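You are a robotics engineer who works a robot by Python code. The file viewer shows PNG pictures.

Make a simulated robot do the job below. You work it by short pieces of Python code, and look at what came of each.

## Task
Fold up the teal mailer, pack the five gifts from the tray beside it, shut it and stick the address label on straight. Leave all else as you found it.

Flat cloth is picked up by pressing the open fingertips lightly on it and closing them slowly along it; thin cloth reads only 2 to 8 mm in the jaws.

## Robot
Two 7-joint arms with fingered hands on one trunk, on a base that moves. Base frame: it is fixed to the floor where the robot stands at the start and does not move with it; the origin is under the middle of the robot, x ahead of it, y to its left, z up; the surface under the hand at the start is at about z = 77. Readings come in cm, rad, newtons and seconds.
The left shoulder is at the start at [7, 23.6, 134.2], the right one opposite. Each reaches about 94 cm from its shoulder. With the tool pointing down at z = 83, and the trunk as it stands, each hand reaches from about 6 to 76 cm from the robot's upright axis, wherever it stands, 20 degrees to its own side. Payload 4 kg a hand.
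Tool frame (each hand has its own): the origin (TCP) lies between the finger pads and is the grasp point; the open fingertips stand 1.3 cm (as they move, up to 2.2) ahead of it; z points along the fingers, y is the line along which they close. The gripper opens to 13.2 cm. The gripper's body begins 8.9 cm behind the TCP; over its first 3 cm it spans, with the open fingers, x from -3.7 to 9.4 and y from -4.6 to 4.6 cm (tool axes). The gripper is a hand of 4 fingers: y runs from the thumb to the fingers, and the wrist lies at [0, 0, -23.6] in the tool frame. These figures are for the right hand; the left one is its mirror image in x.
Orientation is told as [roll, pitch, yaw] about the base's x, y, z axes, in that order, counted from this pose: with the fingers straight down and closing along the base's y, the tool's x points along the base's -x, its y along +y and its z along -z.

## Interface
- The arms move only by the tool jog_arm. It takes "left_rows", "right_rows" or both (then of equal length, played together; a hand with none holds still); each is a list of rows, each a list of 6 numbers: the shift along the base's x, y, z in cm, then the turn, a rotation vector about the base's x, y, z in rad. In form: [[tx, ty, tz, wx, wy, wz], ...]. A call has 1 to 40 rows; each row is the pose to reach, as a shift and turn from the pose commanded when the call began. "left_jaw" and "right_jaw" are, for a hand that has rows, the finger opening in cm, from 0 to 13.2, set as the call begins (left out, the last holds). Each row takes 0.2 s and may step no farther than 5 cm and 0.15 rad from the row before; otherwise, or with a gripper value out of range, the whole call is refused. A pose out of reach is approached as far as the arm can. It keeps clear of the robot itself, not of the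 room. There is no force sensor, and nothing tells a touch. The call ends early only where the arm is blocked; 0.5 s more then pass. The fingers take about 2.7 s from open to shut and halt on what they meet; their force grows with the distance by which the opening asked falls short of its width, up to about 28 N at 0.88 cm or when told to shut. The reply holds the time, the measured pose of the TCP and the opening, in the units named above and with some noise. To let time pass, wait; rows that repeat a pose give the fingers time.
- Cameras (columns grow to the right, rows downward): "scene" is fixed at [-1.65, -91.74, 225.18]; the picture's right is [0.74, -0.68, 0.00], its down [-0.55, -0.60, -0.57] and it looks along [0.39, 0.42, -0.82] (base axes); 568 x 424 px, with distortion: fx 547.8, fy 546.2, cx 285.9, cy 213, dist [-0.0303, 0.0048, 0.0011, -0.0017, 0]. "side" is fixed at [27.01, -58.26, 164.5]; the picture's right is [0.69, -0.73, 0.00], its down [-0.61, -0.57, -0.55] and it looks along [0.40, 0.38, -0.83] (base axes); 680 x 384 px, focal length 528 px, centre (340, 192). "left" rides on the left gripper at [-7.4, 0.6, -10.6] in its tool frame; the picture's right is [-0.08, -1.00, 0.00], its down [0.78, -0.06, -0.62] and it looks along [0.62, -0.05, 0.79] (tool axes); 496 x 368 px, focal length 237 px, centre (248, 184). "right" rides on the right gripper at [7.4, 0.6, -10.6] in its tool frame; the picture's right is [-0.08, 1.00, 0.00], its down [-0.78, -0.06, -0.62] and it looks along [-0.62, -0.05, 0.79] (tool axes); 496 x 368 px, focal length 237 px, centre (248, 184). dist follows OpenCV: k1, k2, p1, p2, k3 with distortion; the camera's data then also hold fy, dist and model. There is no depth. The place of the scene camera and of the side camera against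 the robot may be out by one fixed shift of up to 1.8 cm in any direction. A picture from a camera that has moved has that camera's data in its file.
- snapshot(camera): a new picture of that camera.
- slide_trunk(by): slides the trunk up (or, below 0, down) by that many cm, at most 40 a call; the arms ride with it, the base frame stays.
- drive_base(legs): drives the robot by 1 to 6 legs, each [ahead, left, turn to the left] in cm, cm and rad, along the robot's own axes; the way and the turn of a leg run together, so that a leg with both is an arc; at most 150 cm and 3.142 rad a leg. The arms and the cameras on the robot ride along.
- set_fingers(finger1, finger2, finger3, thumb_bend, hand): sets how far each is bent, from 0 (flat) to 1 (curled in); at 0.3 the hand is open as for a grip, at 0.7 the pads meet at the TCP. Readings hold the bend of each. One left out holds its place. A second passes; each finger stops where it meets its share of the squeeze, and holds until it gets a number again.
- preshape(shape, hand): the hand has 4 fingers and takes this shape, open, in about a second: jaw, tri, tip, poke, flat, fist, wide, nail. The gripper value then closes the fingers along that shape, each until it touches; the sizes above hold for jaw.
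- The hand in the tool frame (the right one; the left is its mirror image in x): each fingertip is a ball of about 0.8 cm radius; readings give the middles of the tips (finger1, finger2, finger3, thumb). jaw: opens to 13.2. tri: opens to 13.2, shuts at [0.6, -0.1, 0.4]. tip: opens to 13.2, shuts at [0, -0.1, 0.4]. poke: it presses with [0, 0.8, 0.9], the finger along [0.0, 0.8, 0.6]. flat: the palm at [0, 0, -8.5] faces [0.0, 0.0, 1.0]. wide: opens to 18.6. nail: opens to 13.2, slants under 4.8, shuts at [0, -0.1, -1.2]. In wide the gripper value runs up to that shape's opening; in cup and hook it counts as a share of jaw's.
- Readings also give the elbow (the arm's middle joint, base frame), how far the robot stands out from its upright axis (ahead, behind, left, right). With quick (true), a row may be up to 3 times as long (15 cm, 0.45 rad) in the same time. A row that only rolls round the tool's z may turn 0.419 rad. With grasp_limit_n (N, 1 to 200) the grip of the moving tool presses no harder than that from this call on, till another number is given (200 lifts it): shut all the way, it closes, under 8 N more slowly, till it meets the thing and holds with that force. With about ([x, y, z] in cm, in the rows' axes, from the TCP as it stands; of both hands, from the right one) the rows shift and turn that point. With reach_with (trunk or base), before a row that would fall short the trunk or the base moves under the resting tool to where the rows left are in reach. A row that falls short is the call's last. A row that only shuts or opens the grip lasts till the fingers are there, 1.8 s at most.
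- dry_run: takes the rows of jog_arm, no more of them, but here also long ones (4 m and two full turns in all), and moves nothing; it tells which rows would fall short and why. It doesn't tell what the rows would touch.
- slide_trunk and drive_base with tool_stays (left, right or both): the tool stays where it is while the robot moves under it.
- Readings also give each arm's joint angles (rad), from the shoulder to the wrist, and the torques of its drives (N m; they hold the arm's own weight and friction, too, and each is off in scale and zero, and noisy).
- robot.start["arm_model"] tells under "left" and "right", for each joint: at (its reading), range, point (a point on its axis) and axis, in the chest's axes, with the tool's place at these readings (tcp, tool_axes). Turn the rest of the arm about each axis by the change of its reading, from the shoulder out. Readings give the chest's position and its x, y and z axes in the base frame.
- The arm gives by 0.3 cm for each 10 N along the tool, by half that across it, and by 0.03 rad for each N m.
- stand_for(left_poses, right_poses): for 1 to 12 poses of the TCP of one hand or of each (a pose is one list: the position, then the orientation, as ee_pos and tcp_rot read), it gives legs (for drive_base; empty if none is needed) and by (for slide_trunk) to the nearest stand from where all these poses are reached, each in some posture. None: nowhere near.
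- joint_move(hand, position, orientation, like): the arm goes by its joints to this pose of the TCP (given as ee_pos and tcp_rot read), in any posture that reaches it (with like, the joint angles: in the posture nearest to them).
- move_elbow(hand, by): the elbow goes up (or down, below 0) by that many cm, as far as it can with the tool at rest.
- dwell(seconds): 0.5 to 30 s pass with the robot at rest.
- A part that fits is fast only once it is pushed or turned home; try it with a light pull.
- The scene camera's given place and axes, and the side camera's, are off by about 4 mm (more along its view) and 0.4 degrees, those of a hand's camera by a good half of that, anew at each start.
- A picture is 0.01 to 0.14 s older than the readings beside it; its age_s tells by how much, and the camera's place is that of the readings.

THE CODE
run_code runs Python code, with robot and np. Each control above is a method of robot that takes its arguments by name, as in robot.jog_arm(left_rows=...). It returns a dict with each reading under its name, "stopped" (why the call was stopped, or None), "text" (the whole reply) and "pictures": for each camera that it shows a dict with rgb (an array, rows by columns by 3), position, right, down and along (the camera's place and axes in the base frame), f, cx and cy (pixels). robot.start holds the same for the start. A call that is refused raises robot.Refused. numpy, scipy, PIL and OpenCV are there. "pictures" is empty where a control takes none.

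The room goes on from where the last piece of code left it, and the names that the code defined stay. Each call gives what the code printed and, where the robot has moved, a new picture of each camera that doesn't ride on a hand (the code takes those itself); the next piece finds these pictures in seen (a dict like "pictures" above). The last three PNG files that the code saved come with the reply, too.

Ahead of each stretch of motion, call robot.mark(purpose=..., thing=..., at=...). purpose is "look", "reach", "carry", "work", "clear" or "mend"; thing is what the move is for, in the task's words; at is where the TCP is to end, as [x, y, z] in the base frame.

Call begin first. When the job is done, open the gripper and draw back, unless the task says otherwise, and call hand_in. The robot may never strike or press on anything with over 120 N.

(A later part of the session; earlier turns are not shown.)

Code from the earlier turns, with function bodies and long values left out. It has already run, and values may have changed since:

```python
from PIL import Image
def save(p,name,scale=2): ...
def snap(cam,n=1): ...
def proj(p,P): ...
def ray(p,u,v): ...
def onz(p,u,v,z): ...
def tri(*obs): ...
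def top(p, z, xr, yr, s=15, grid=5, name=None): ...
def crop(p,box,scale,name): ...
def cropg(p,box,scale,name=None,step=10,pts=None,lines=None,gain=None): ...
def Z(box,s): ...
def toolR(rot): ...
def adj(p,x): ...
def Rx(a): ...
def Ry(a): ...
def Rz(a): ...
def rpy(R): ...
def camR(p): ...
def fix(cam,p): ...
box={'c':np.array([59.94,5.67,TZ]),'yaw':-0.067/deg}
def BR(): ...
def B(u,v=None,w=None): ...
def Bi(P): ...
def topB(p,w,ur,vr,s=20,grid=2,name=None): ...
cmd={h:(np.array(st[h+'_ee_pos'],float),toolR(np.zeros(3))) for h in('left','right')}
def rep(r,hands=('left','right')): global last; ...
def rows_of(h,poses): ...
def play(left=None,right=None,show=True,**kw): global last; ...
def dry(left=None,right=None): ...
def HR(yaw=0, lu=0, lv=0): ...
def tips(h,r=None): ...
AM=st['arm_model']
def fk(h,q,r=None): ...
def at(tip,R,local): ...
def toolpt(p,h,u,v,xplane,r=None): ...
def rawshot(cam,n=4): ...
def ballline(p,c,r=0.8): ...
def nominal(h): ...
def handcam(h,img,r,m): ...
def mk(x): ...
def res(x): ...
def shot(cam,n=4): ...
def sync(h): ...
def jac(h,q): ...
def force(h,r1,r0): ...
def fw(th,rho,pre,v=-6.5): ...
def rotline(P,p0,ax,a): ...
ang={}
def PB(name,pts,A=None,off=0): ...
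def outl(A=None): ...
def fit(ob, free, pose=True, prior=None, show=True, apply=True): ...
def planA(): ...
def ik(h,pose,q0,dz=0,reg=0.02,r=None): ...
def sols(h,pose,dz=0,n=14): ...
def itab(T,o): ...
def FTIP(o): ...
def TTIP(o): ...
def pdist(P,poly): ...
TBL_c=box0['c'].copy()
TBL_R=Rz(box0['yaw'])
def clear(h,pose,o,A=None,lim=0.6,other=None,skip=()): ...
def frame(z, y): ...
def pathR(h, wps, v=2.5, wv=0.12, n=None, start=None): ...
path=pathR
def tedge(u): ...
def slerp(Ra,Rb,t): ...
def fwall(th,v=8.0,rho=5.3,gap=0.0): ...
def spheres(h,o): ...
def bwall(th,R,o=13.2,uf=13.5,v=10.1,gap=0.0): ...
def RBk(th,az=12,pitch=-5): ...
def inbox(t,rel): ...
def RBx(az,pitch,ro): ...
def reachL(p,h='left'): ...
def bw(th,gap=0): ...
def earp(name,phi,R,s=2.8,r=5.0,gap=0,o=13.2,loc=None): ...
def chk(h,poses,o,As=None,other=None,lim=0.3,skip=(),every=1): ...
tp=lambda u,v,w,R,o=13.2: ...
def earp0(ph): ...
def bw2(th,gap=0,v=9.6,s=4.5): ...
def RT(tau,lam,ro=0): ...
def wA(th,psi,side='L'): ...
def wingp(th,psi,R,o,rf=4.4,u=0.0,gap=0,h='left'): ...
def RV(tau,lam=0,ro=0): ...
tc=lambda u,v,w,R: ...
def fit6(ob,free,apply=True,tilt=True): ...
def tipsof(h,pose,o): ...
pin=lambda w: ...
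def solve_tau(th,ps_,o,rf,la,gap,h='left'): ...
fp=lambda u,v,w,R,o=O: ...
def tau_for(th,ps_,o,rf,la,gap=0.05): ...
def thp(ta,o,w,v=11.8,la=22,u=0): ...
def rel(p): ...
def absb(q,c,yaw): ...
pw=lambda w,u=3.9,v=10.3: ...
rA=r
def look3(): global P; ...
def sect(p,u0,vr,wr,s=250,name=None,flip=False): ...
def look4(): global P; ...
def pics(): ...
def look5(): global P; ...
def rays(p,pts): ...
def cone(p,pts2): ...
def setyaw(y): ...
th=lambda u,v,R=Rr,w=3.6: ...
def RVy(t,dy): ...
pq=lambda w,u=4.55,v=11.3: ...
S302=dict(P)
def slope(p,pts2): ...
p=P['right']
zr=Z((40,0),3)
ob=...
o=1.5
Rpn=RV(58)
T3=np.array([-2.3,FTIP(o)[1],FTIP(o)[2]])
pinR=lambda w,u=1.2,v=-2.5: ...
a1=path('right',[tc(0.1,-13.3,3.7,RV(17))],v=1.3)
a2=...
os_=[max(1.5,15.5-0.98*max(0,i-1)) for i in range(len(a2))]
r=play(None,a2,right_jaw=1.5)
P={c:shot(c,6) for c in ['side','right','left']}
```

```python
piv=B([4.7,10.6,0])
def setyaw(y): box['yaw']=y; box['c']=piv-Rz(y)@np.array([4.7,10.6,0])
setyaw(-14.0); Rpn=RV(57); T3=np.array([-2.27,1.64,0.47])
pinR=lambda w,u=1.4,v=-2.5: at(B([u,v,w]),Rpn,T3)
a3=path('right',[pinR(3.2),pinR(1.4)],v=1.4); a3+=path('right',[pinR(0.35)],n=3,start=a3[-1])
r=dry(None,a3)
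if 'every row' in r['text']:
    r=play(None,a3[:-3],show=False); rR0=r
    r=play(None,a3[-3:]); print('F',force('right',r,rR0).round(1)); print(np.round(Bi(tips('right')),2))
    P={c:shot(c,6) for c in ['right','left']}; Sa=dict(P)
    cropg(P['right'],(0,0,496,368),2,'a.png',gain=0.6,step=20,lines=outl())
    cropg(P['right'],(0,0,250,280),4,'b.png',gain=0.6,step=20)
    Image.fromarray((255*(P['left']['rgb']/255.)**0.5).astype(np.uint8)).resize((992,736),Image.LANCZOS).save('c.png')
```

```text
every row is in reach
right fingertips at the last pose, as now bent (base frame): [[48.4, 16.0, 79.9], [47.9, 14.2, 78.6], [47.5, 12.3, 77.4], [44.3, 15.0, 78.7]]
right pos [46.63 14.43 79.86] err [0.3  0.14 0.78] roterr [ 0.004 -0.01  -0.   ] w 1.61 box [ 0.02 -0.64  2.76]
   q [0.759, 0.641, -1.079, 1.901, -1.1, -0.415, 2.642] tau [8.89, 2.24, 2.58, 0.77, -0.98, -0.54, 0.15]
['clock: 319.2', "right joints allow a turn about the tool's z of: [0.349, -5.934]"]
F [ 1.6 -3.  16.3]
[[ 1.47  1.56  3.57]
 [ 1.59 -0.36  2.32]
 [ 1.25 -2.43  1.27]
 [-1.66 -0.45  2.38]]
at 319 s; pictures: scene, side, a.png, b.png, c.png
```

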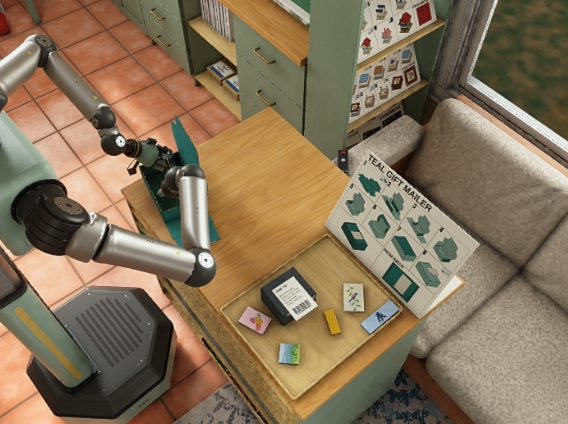

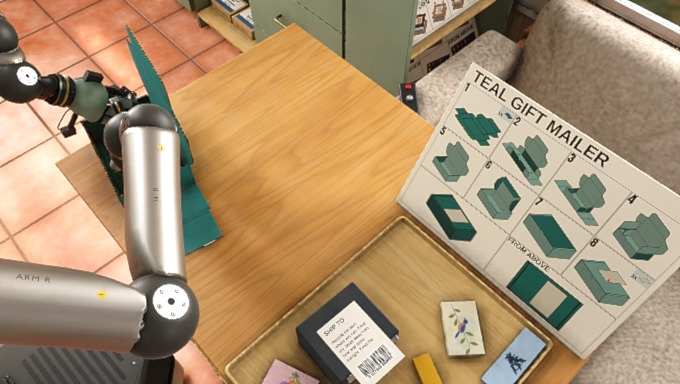

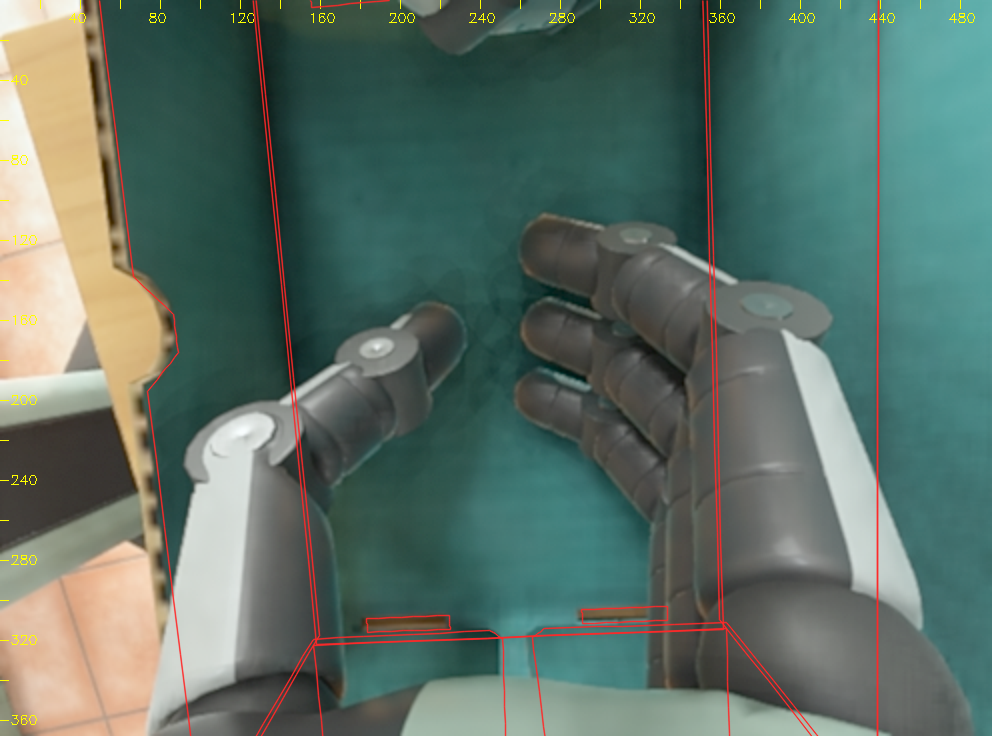

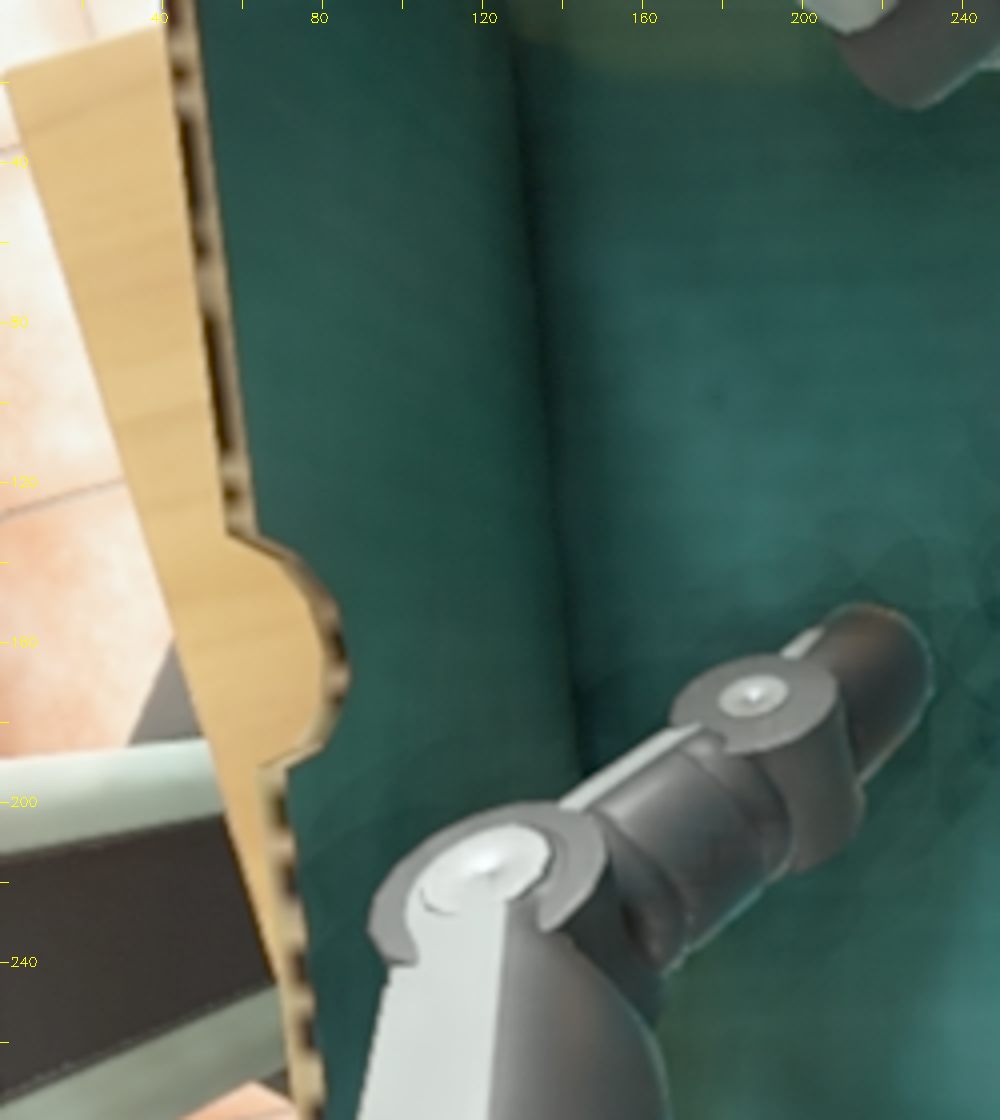

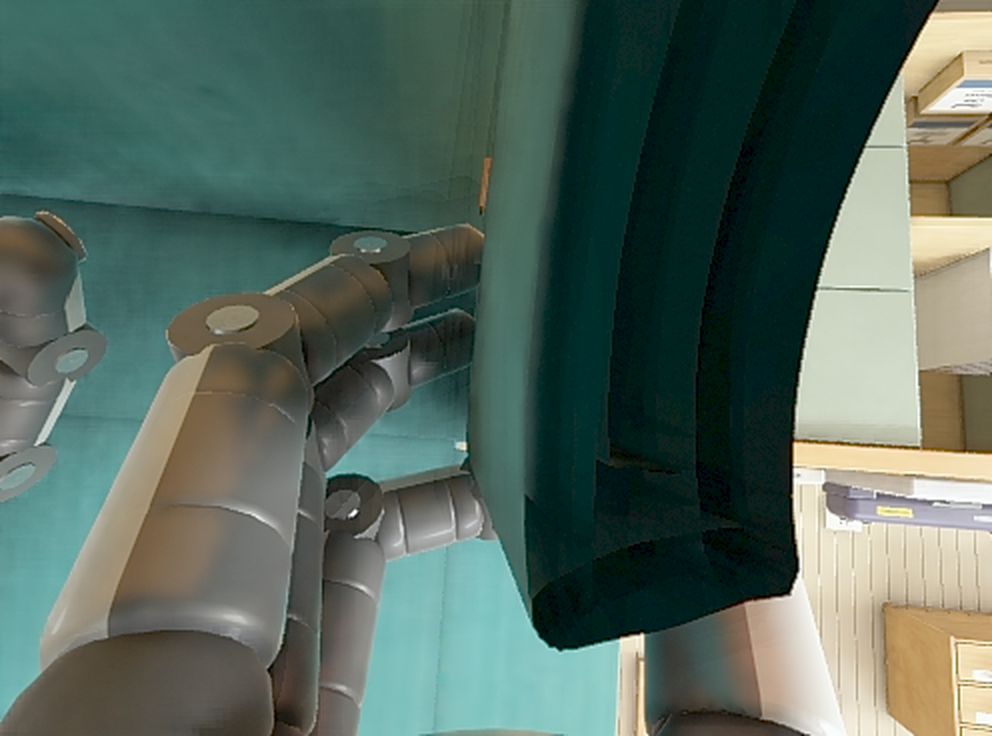

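```python
robot.mark(purpose='work',thing='front wall of the teal mailer, back to upright',at=list(map(float,cmd['right'][0])))
r=robot.set_fingers(thumb_bend=0.5,hand='right'); rep(r,['right']); print(r['right_fingertips'],'F',force('right',r,rR0).round(1))
def fedge(p):
    g=p['rgb'].astype(float); out=[]
    for rows in((20,50),(80,110)):
        pr=(g[rows[0]:rows[1],:,0]-g[rows[0]:rows[1],:,1]*0.75); e=[]
        for k in range(len(pr)):
            i=np.where(pr[k,20:110]>0)[0]; e.append(20+i.max() if len(i) else np.nan)
        out.append(np.nanmedian(e))
    return out
P={c:shot(c,6) for c in ['right','left']}; print(fedge(Sa['right']),fedge(P['right']))
a=cropg(Sa['right'],(0,0,250,340),2,gain=0.6,step=20); b=cropg(P['right'],(0,0,250,340),2,gain=0.6,step=20)
Image.fromarray(np.hstack([a,b])).save('a.png')
Image.fromarray((255*(P['left']['rgb']/255.)**0.5).astype(np.uint8)).resize((992,736),Image.LANCZOS).save('c.png')
```

```text
right pos [46.82 14.37 79.79] err [0.49 0.08 0.71] roterr [ 0.004 -0.01  -0.   ] w 5.42 box [ 0.22 -0.66  2.69]
   q [0.759, 0.639, -1.079, 1.899, -1.1, -0.415, 2.642] tau [8.54, 2.79, 2.66, 1.26, -1.13, 0.06, 0.1]
['clock: 320.5']
[[2.28, 1.45, 0.55], [-0.01, 1.57, 0.53], [-2.37, 1.19, 0.26], [-0.07, -4.96, 0.27]] F [ 3.8 -1.9 13.9]
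[np.float64(52.0), np.float64(59.0)] [np.float64(36.0), np.float64(43.0)]
at 320 s; pictures: scene, side, a.png, c.png
```

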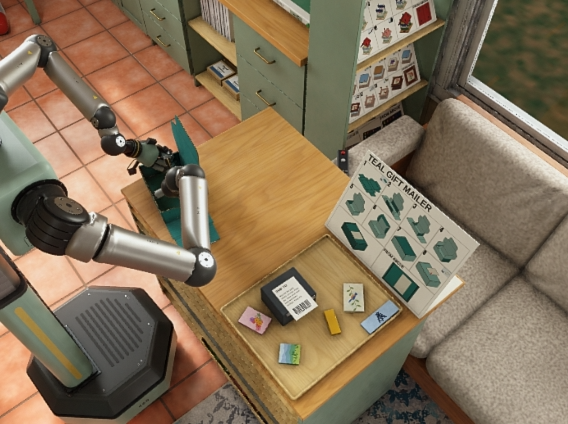

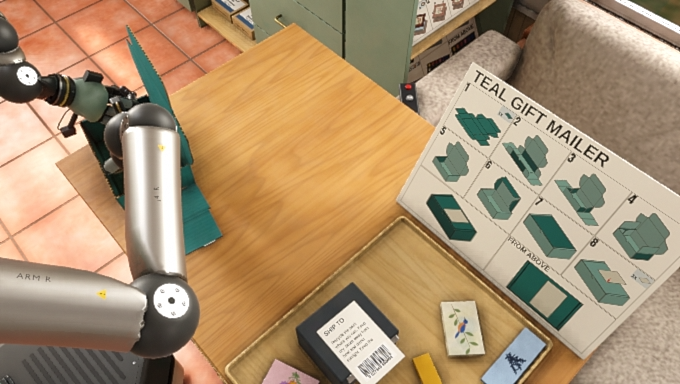

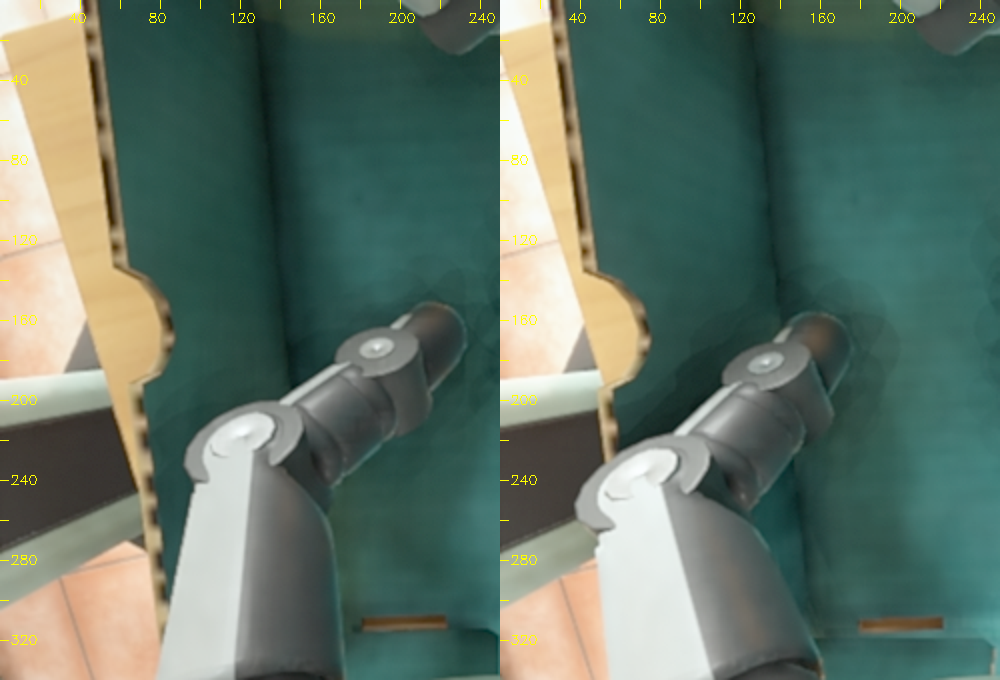

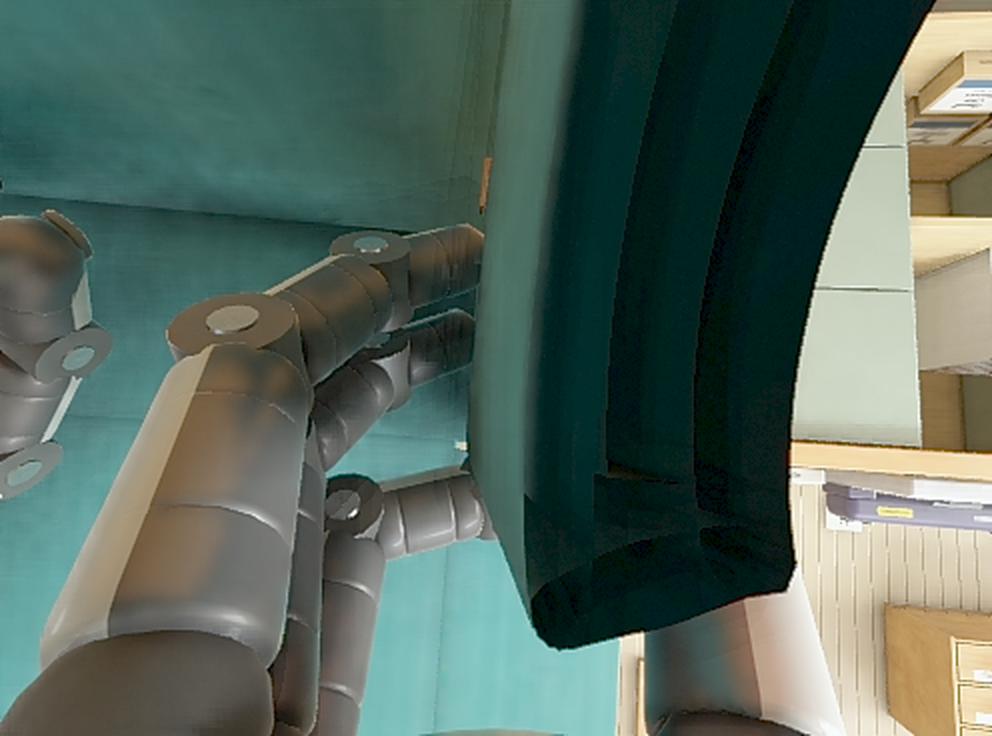

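```python
robot.mark(purpose='work',thing='left inner wall of the teal mailer',at=list(map(float,cmd['left'][0]+[0,0,-2.4])))
pL0=cmd['left']; dq=lambda dw,du=0,dv=0:(pL0[0]+BR()@np.array([du,dv,dw]),pL0[1])
r=play(path('left',[dq(-2.5,-0.55,0.3)],v=0.3),grasp_limit_n=20); rep(r,['right'])
print(r['left_bend'],r['left_fingertips']); print(np.round(Bi(tips('left')),2)); print('F',force('left',r,rA).round(1))
look5(); cropg(P['right'],(0,0,496,368),2,'a.png',gain=0.6,step=20); cropg(P['left'],(250,200,496,368),4,'c.png',gain=0.35,step=20);
```

```text
left pos [53.66 24.02 80.68] err [ 0.36 -0.5   1.93] roterr [-0.013 -0.01   0.002] w 1.75 box [ 4.52 10.36  3.58]
   q [1.395, 0.66, -2.105, 2.07, -0.342, -1.051, 0.611] tau [-4.67, 5.79, -6.93, -2.83, -7.47, 2.11, 0.22]
['clock: 322.8', "left joints allow a turn about the tool's z of: [4.014, -4.887]"]
right pos [46.57 14.43 79.68] err [0.24 0.14 0.6 ] roterr [ 0.004 -0.008  0.002] w 4.69 box [-0.04 -0.66  2.58]
   q [0.763, 0.632, -1.082, 1.887, -1.101, -0.412, 2.639] tau [9.27, 3.66, 3.08, 0.65, -1.45, -0.43, 0.13]
['clock: 322.8', "left joints allow a turn about the tool's z of: [4.014, -4.887]"]
[0.7, 0.71, 1.0, 0.69] [[-2.35, 0.83, 0.5], [0.04, 0.79, 0.2], [2.33, -2.23, -4.73], [-0.08, -1.43, 0.67]]
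[[ 3.26  9.48  1.56]
 [ 4.71  9.58  3.48]
 [ 2.7  12.6   8.53]
 [ 4.91 11.8   3.04]]
F [ 8.4 -9.6 36.1]
at 323 s; pictures: scene, side, b.png, a.png, c.png
```

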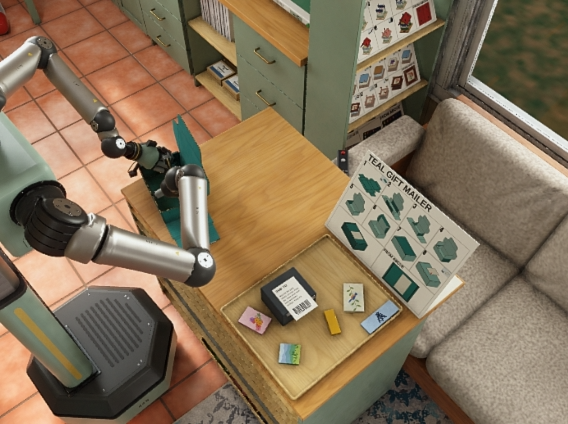

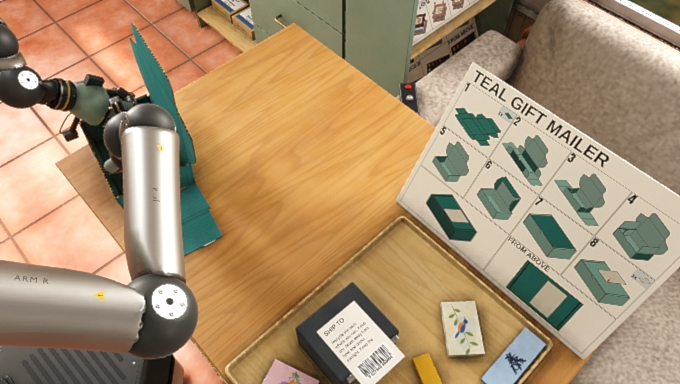

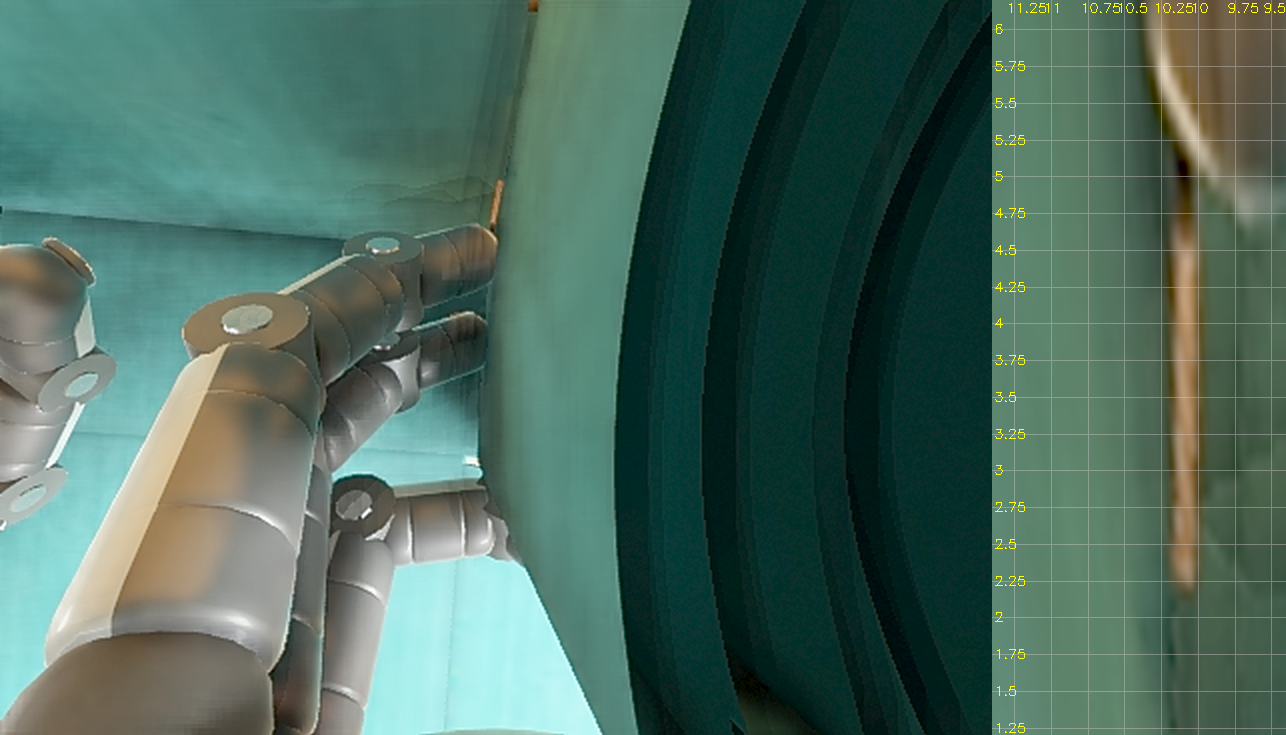

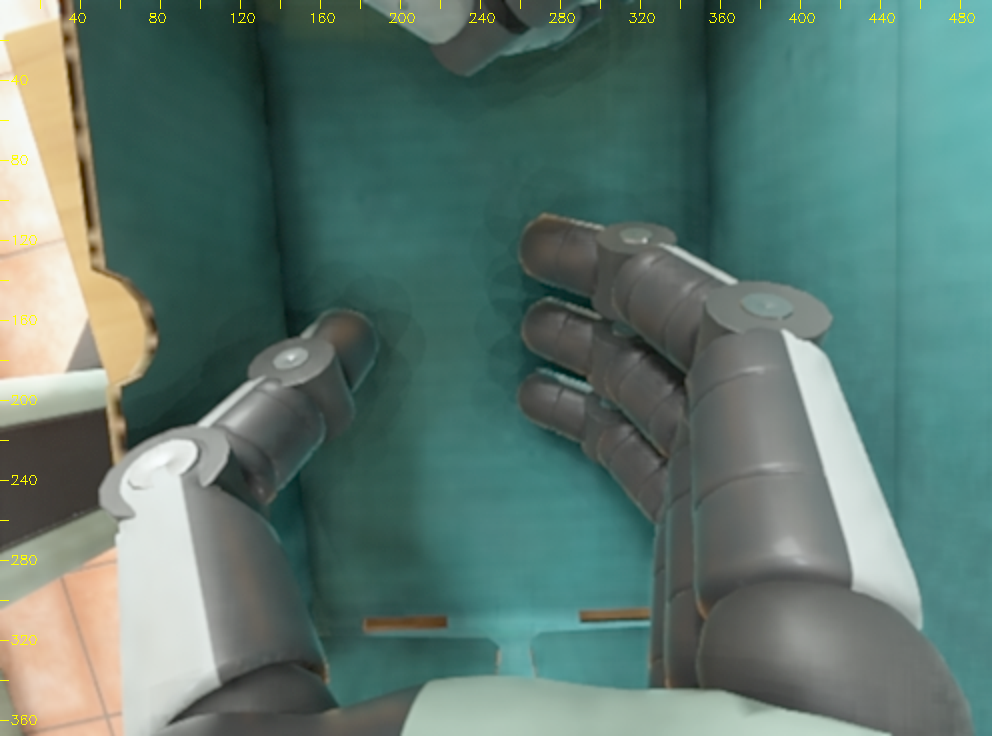

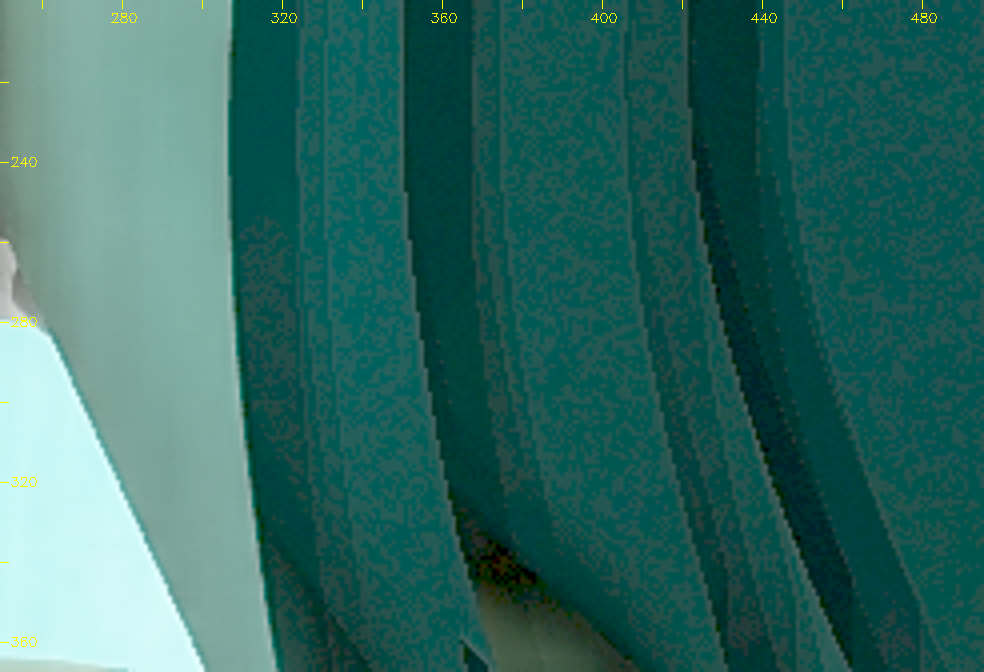

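```python
S323=dict(P)
a=cropg(S302['left'],(180,190,340,368),4,gain=0.7,step=10); b=cropg(S323['left'],(180,190,340,368),4,gain=0.7,step=10)
Image.fromarray(np.hstack([a,b])).save('a.png')
a=cropg(S302['left'],(230,0,290,125),8,gain=0.5,step=10); b=cropg(S323['left'],(230,0,290,125),8,gain=0.5,step=10)
Image.fromarray(np.hstack([a,b])).save('b.png')
```

```text
at 323 s; pictures: a.png, b.png
```

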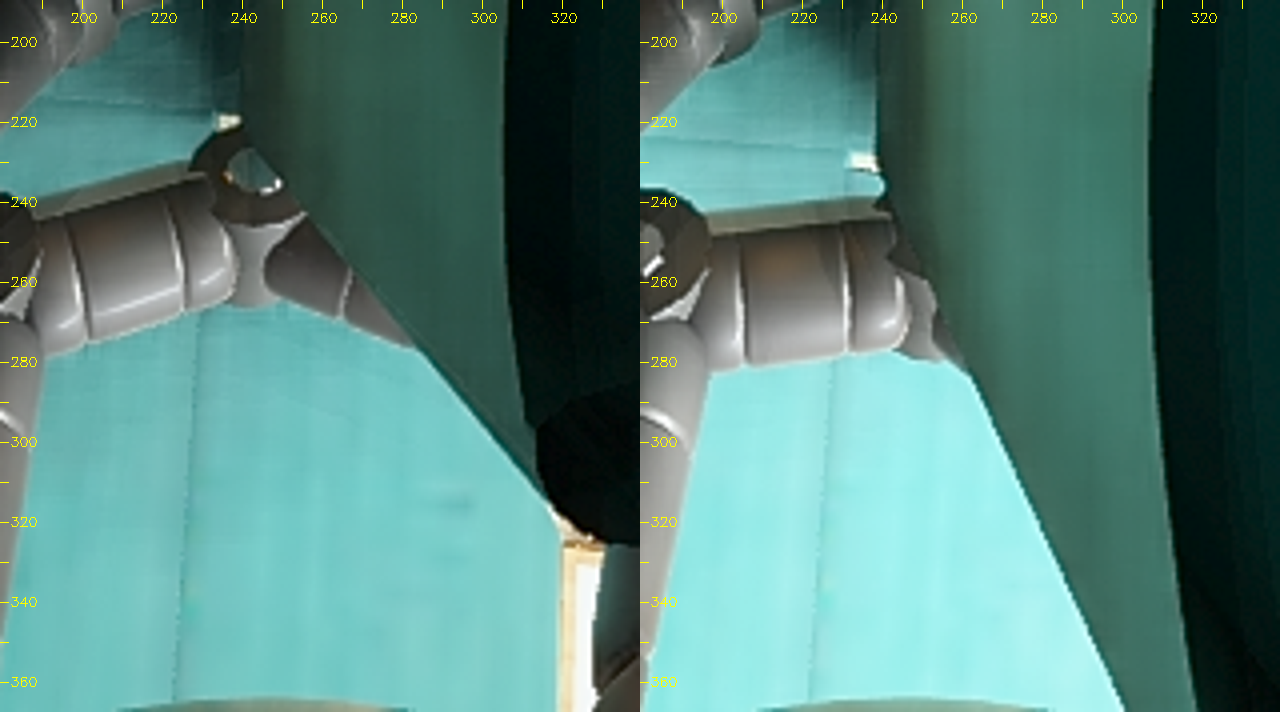

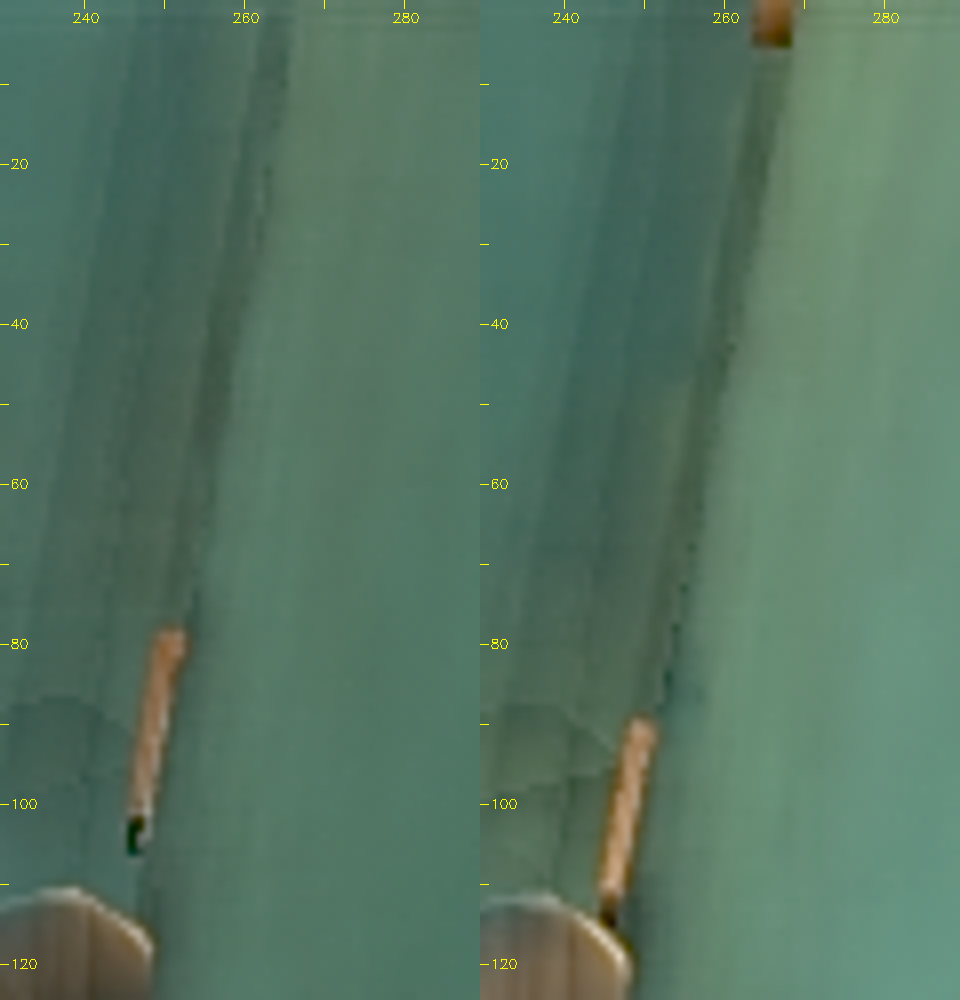

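```python
r=play(path('left',[dq(-1.3,-0.25,0.1)],v=0.6),show=False)
r=robot.set_fingers(finger1=0.64,finger2=0.65,thumb_bend=0.66,hand='left'); last=r
r=play(path('left',[dq(0.45,-0.3,0.0)],v=0.6)); rep(r,['right'])
print(r['left_bend'],r['left_fingertips']); print(np.round(Bi(tips('left')),2)); print('F',force('left',r,rA).round(1))
look5(); cropg(P['right'],(0,0,496,368),2,'a.png',gain=0.6,step=20); cropg(P['left'],(230,160,496,368),4,'c.png',gain=0.4,step=20);
```

```text
left pos [53.4  24.21 81.75] err [-0.07  0.04  0.05] roterr [-0.006  0.003 -0.005] w 2.62 box [ 4.22 10.48  4.65]
   q [1.401, 0.674, -2.053, 2.103, -0.469, -1.052, 0.688] tau [17.31, 1.3, 8.19, 0.99, 1.21, -0.5, 0.11]
['clock: 327.1', "left joints allow a turn about the tool's z of: [4.189, -4.887]"]
right pos [46.6  14.46 79.71] err [0.27 0.17 0.63] roterr [-0.    -0.006  0.001] w 4.69 box [-0.02 -0.62  2.61]
   q [0.761, 0.635, -1.08, 1.895, -1.105, -0.415, 2.644] tau [9.12, 3.26, 3.33, 1.17, -1.14, -0.3, 0.12]
['clock: 327.1', "left joints allow a turn about the tool's z of: [4.189, -4.887]"]
[0.64, 0.65, 1.0, 0.66] [[-2.29, 1.86, 0.47], [-0.02, 1.68, 0.44], [2.3, -2.07, -4.83], [-0.07, -1.62, 0.28]]
[[ 2.97  8.59  2.71]
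 [ 4.55  8.81  4.34]
 [ 2.4  12.55  9.68]
 [ 4.34 12.1   4.39]]
F [-1.5  3.7 -0.1]
at 327 s; pictures: scene, side, b.png, a.png, c.png
```

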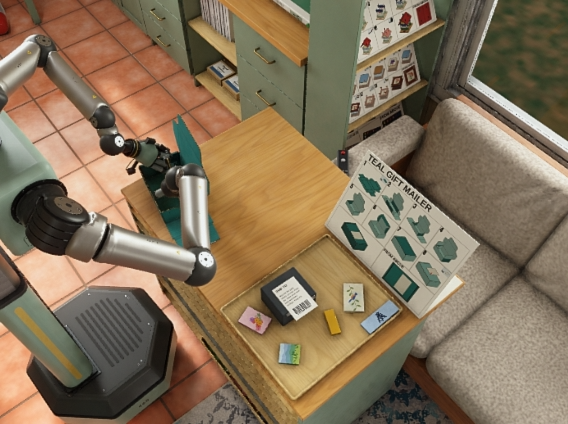

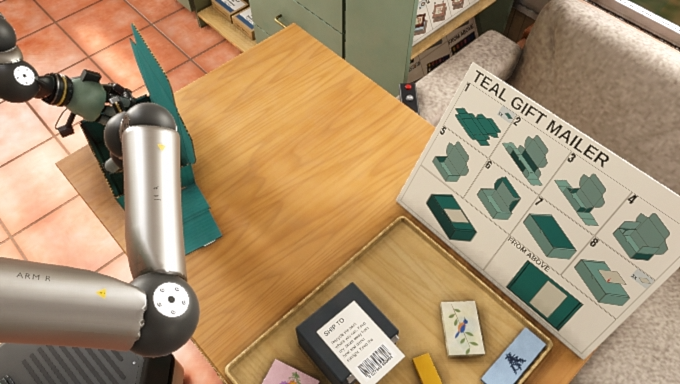

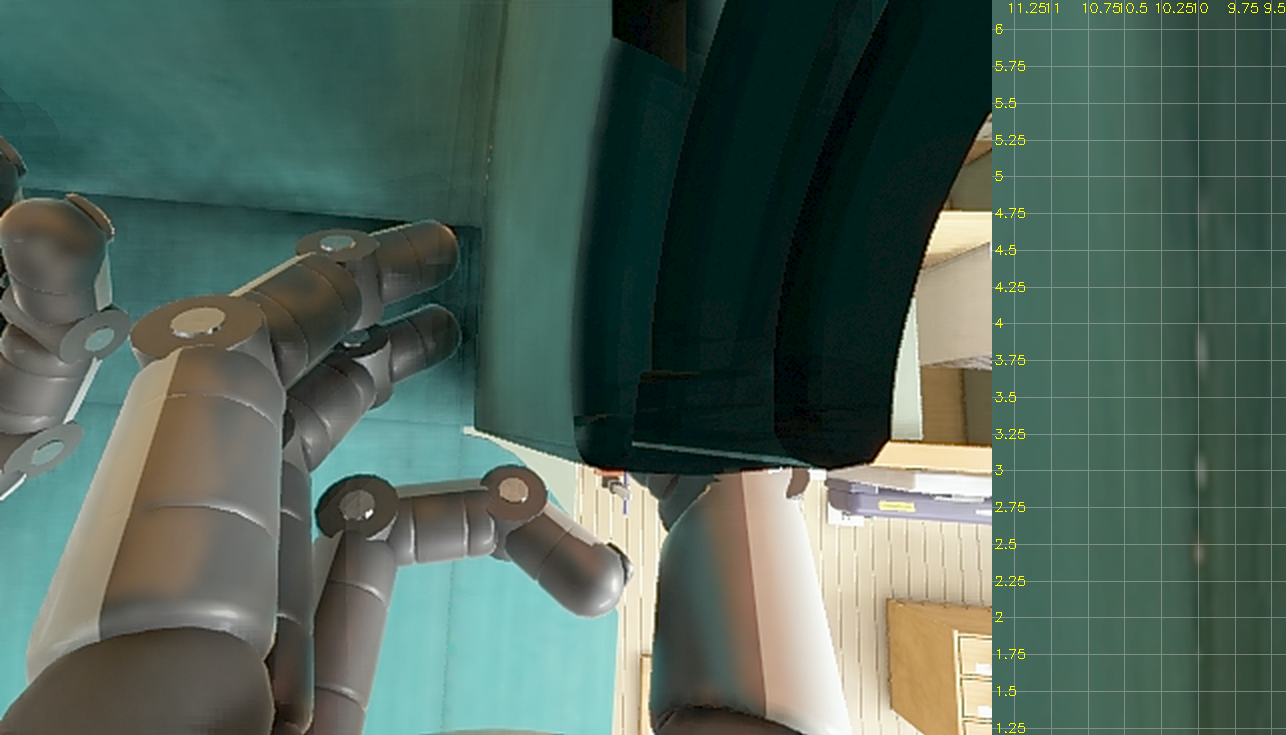

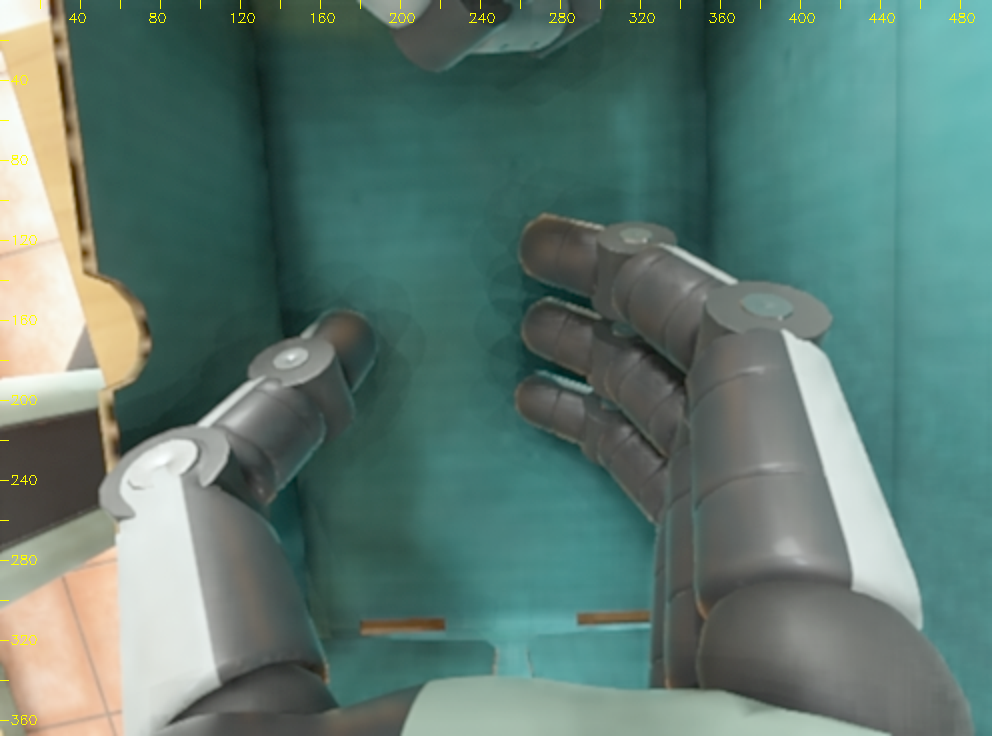

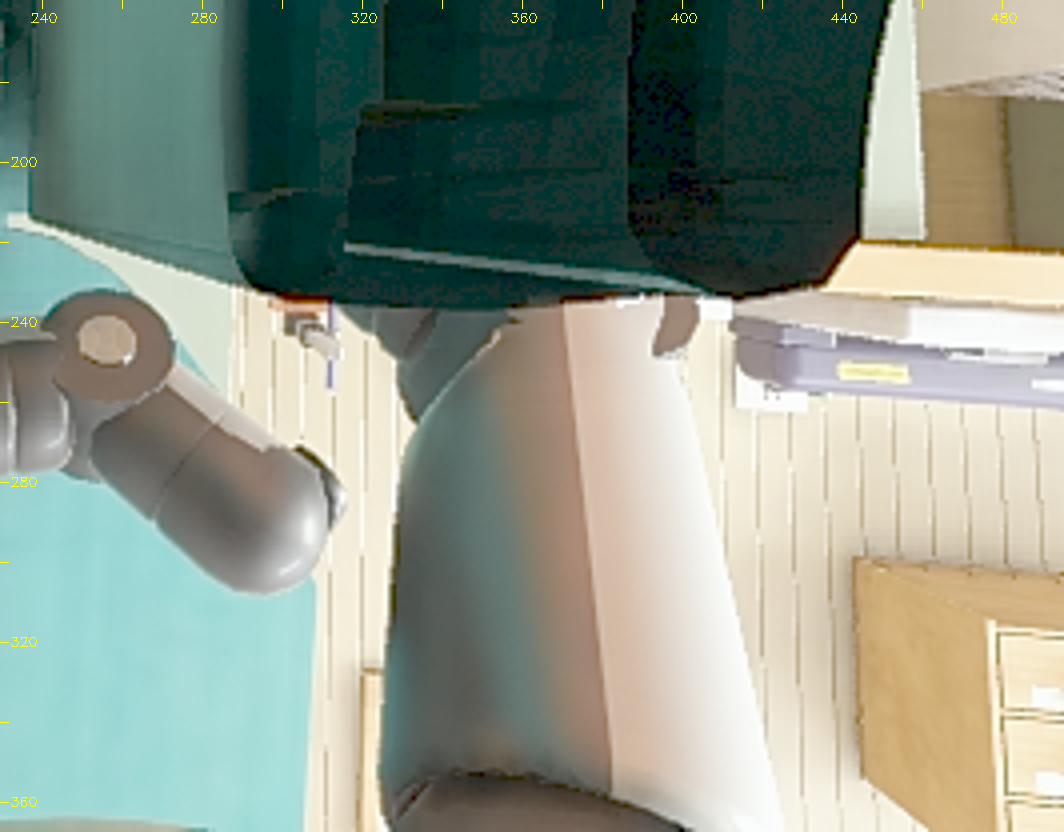

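```python
from PIL import Image
P={}
for c in ['scene','side','right']:
    r=robot.snapshot(camera=c); P[c]=r['pictures'][c]
    im=Image.fromarray(P[c]['rgb']); im=im.resize((im.width*2,im.height*2),Image.LANCZOS); im.save(f'now_{c}.png')
print(r['text'])
```

```text
taken
at 327 s; pictures: now_scene.png, now_side.png, now_right.png
```

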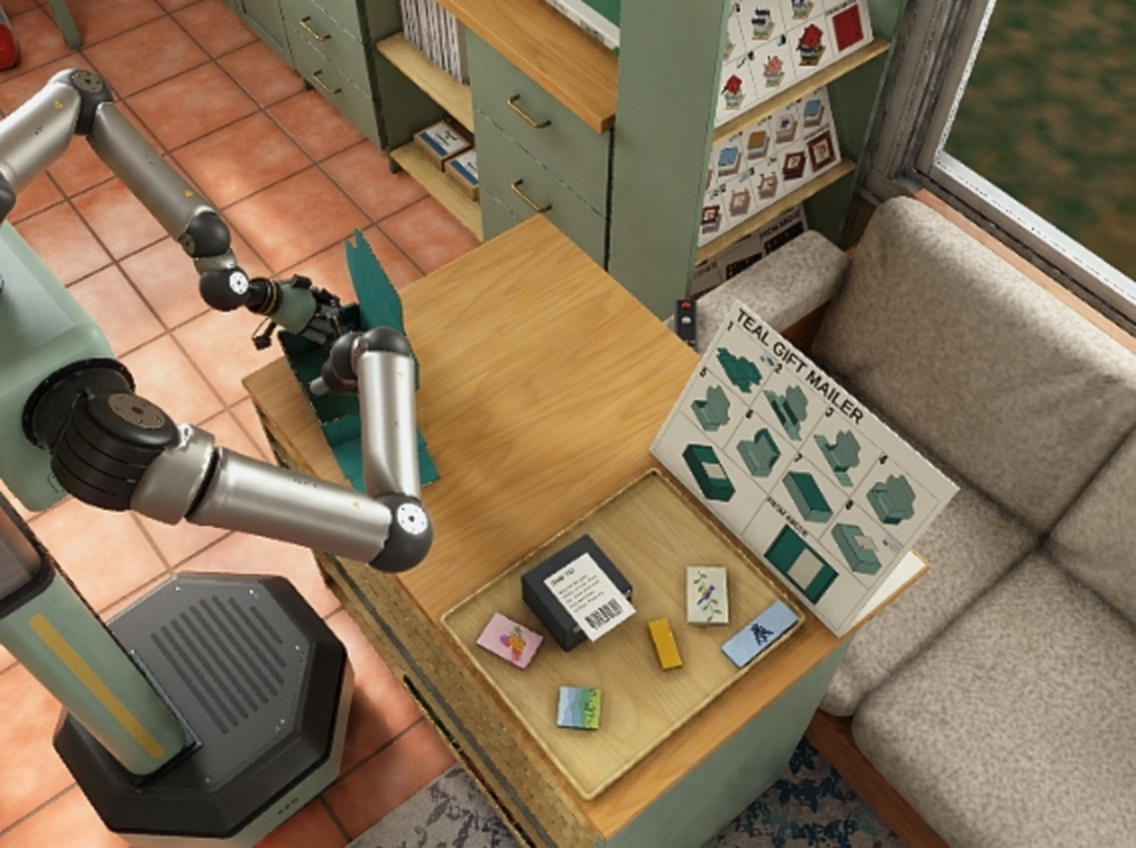

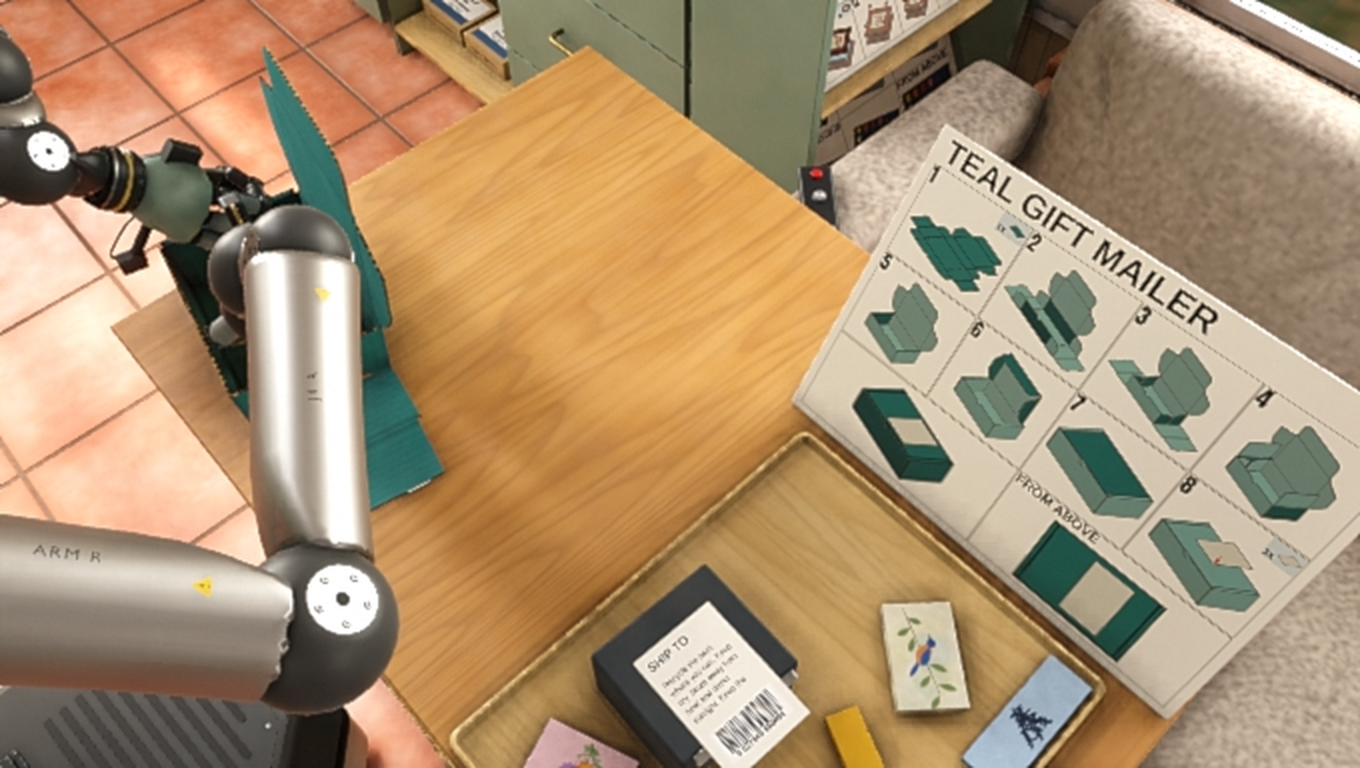

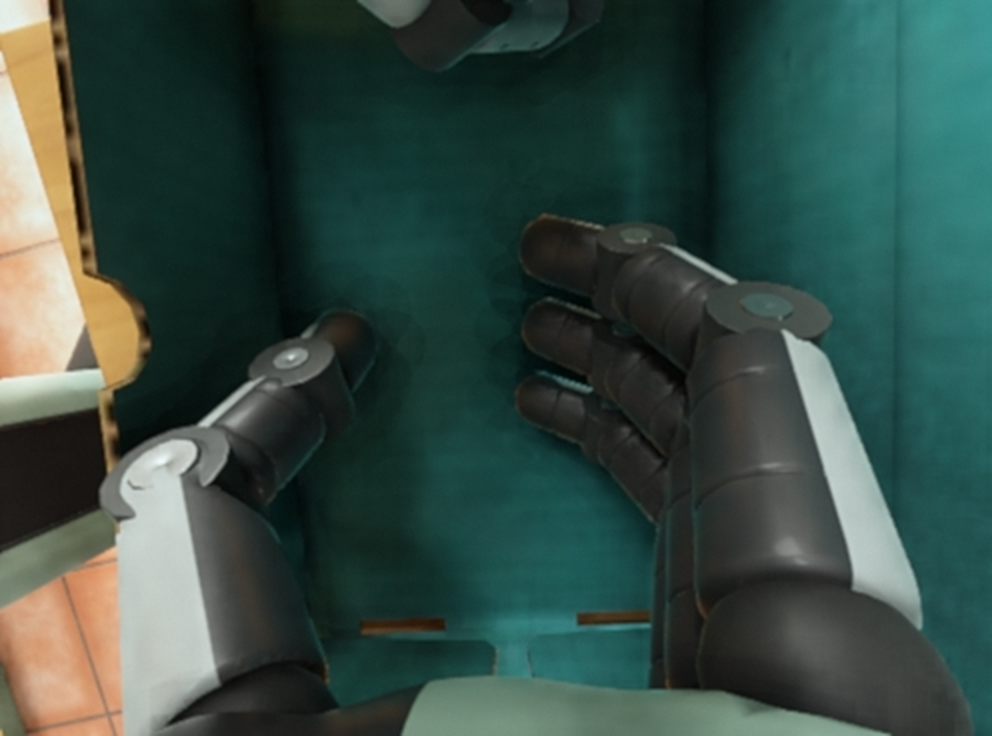

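```python
ang.update(sL=82,iL=98,F=88,Bk=85,eFR=90,eBR=90,oR=0,sR=0,iR=0)
P={c:shot(c,8) for c in ['scene','side','right','left']}
cropg(P['side'],(50,10,260,290),4,'a.png',lines=outl(),gain=0.8)
cropg(P['scene'],(115,105,245,265),6,'b.png',lines=outl(),gain=0.8)
cropg(P['right'],(0,0,496,368),2,'c.png',lines=outl(),gain=0.6,step=20)
print(TBL_c,TBL_R, Bi(TBL_c+np.array([[-27,21,0],[-27,-20,0]])@TBL_R.T))
for h in ['left','right']: print(h,np.round(Bi(tips(h)),2), rel(cmd[h]))
print(AM['right']['range'],AM['left']['range'])
```

```text
[59.98   5.818 77.1  ] [[ 0.998  0.065  0.   ]
 [-0.065  0.998 -0.   ]
 [-0.     0.     1.   ]] [[-15.255  10.077   0.   ]
 [ -7.941 -30.266   0.   ]]
left [[ 2.97  8.59  2.71]
 [ 4.55  8.81  4.34]
 [ 2.4  12.55  9.68]
 [ 4.34 12.1   4.39]] (array([ 4.302, 10.461,  4.6  ]), array([[ 0.707,  0.024,  0.707],
       [ 0.017, -1.   ,  0.017],
       [ 0.707,  0.   , -0.707]]))
right [[ 1.43  1.59  3.4 ]
 [ 1.56 -0.34  2.17]
 [ 1.21 -2.5   1.16]
 [-4.21 -0.38  2.27]] (array([-0.24 , -0.852,  1.981]), array([[-0.   ,  1.   , -0.   ],
       [ 0.839,  0.   ,  0.545],
       [ 0.545, -0.   , -0.839]]))
[[-1.15192, 2.96706], [-0.40143, 2.56563], [-2.56563, 2.56563], [0.03491, 2.51327], [-1.46608, 1.46608], [-2.00713, 2.00713], [-3.00197, 3.00197]] [[-1.15192, 2.96706], [-0.40143, 2.56563], [-2.56563, 2.56563], [0.03491, 2.51327], [-1.46608, 1.46608], [-2.00713, 2.00713], [-3.00197, 3.00197]]
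at 327 s; pictures: a.png, b.png, c.png
```

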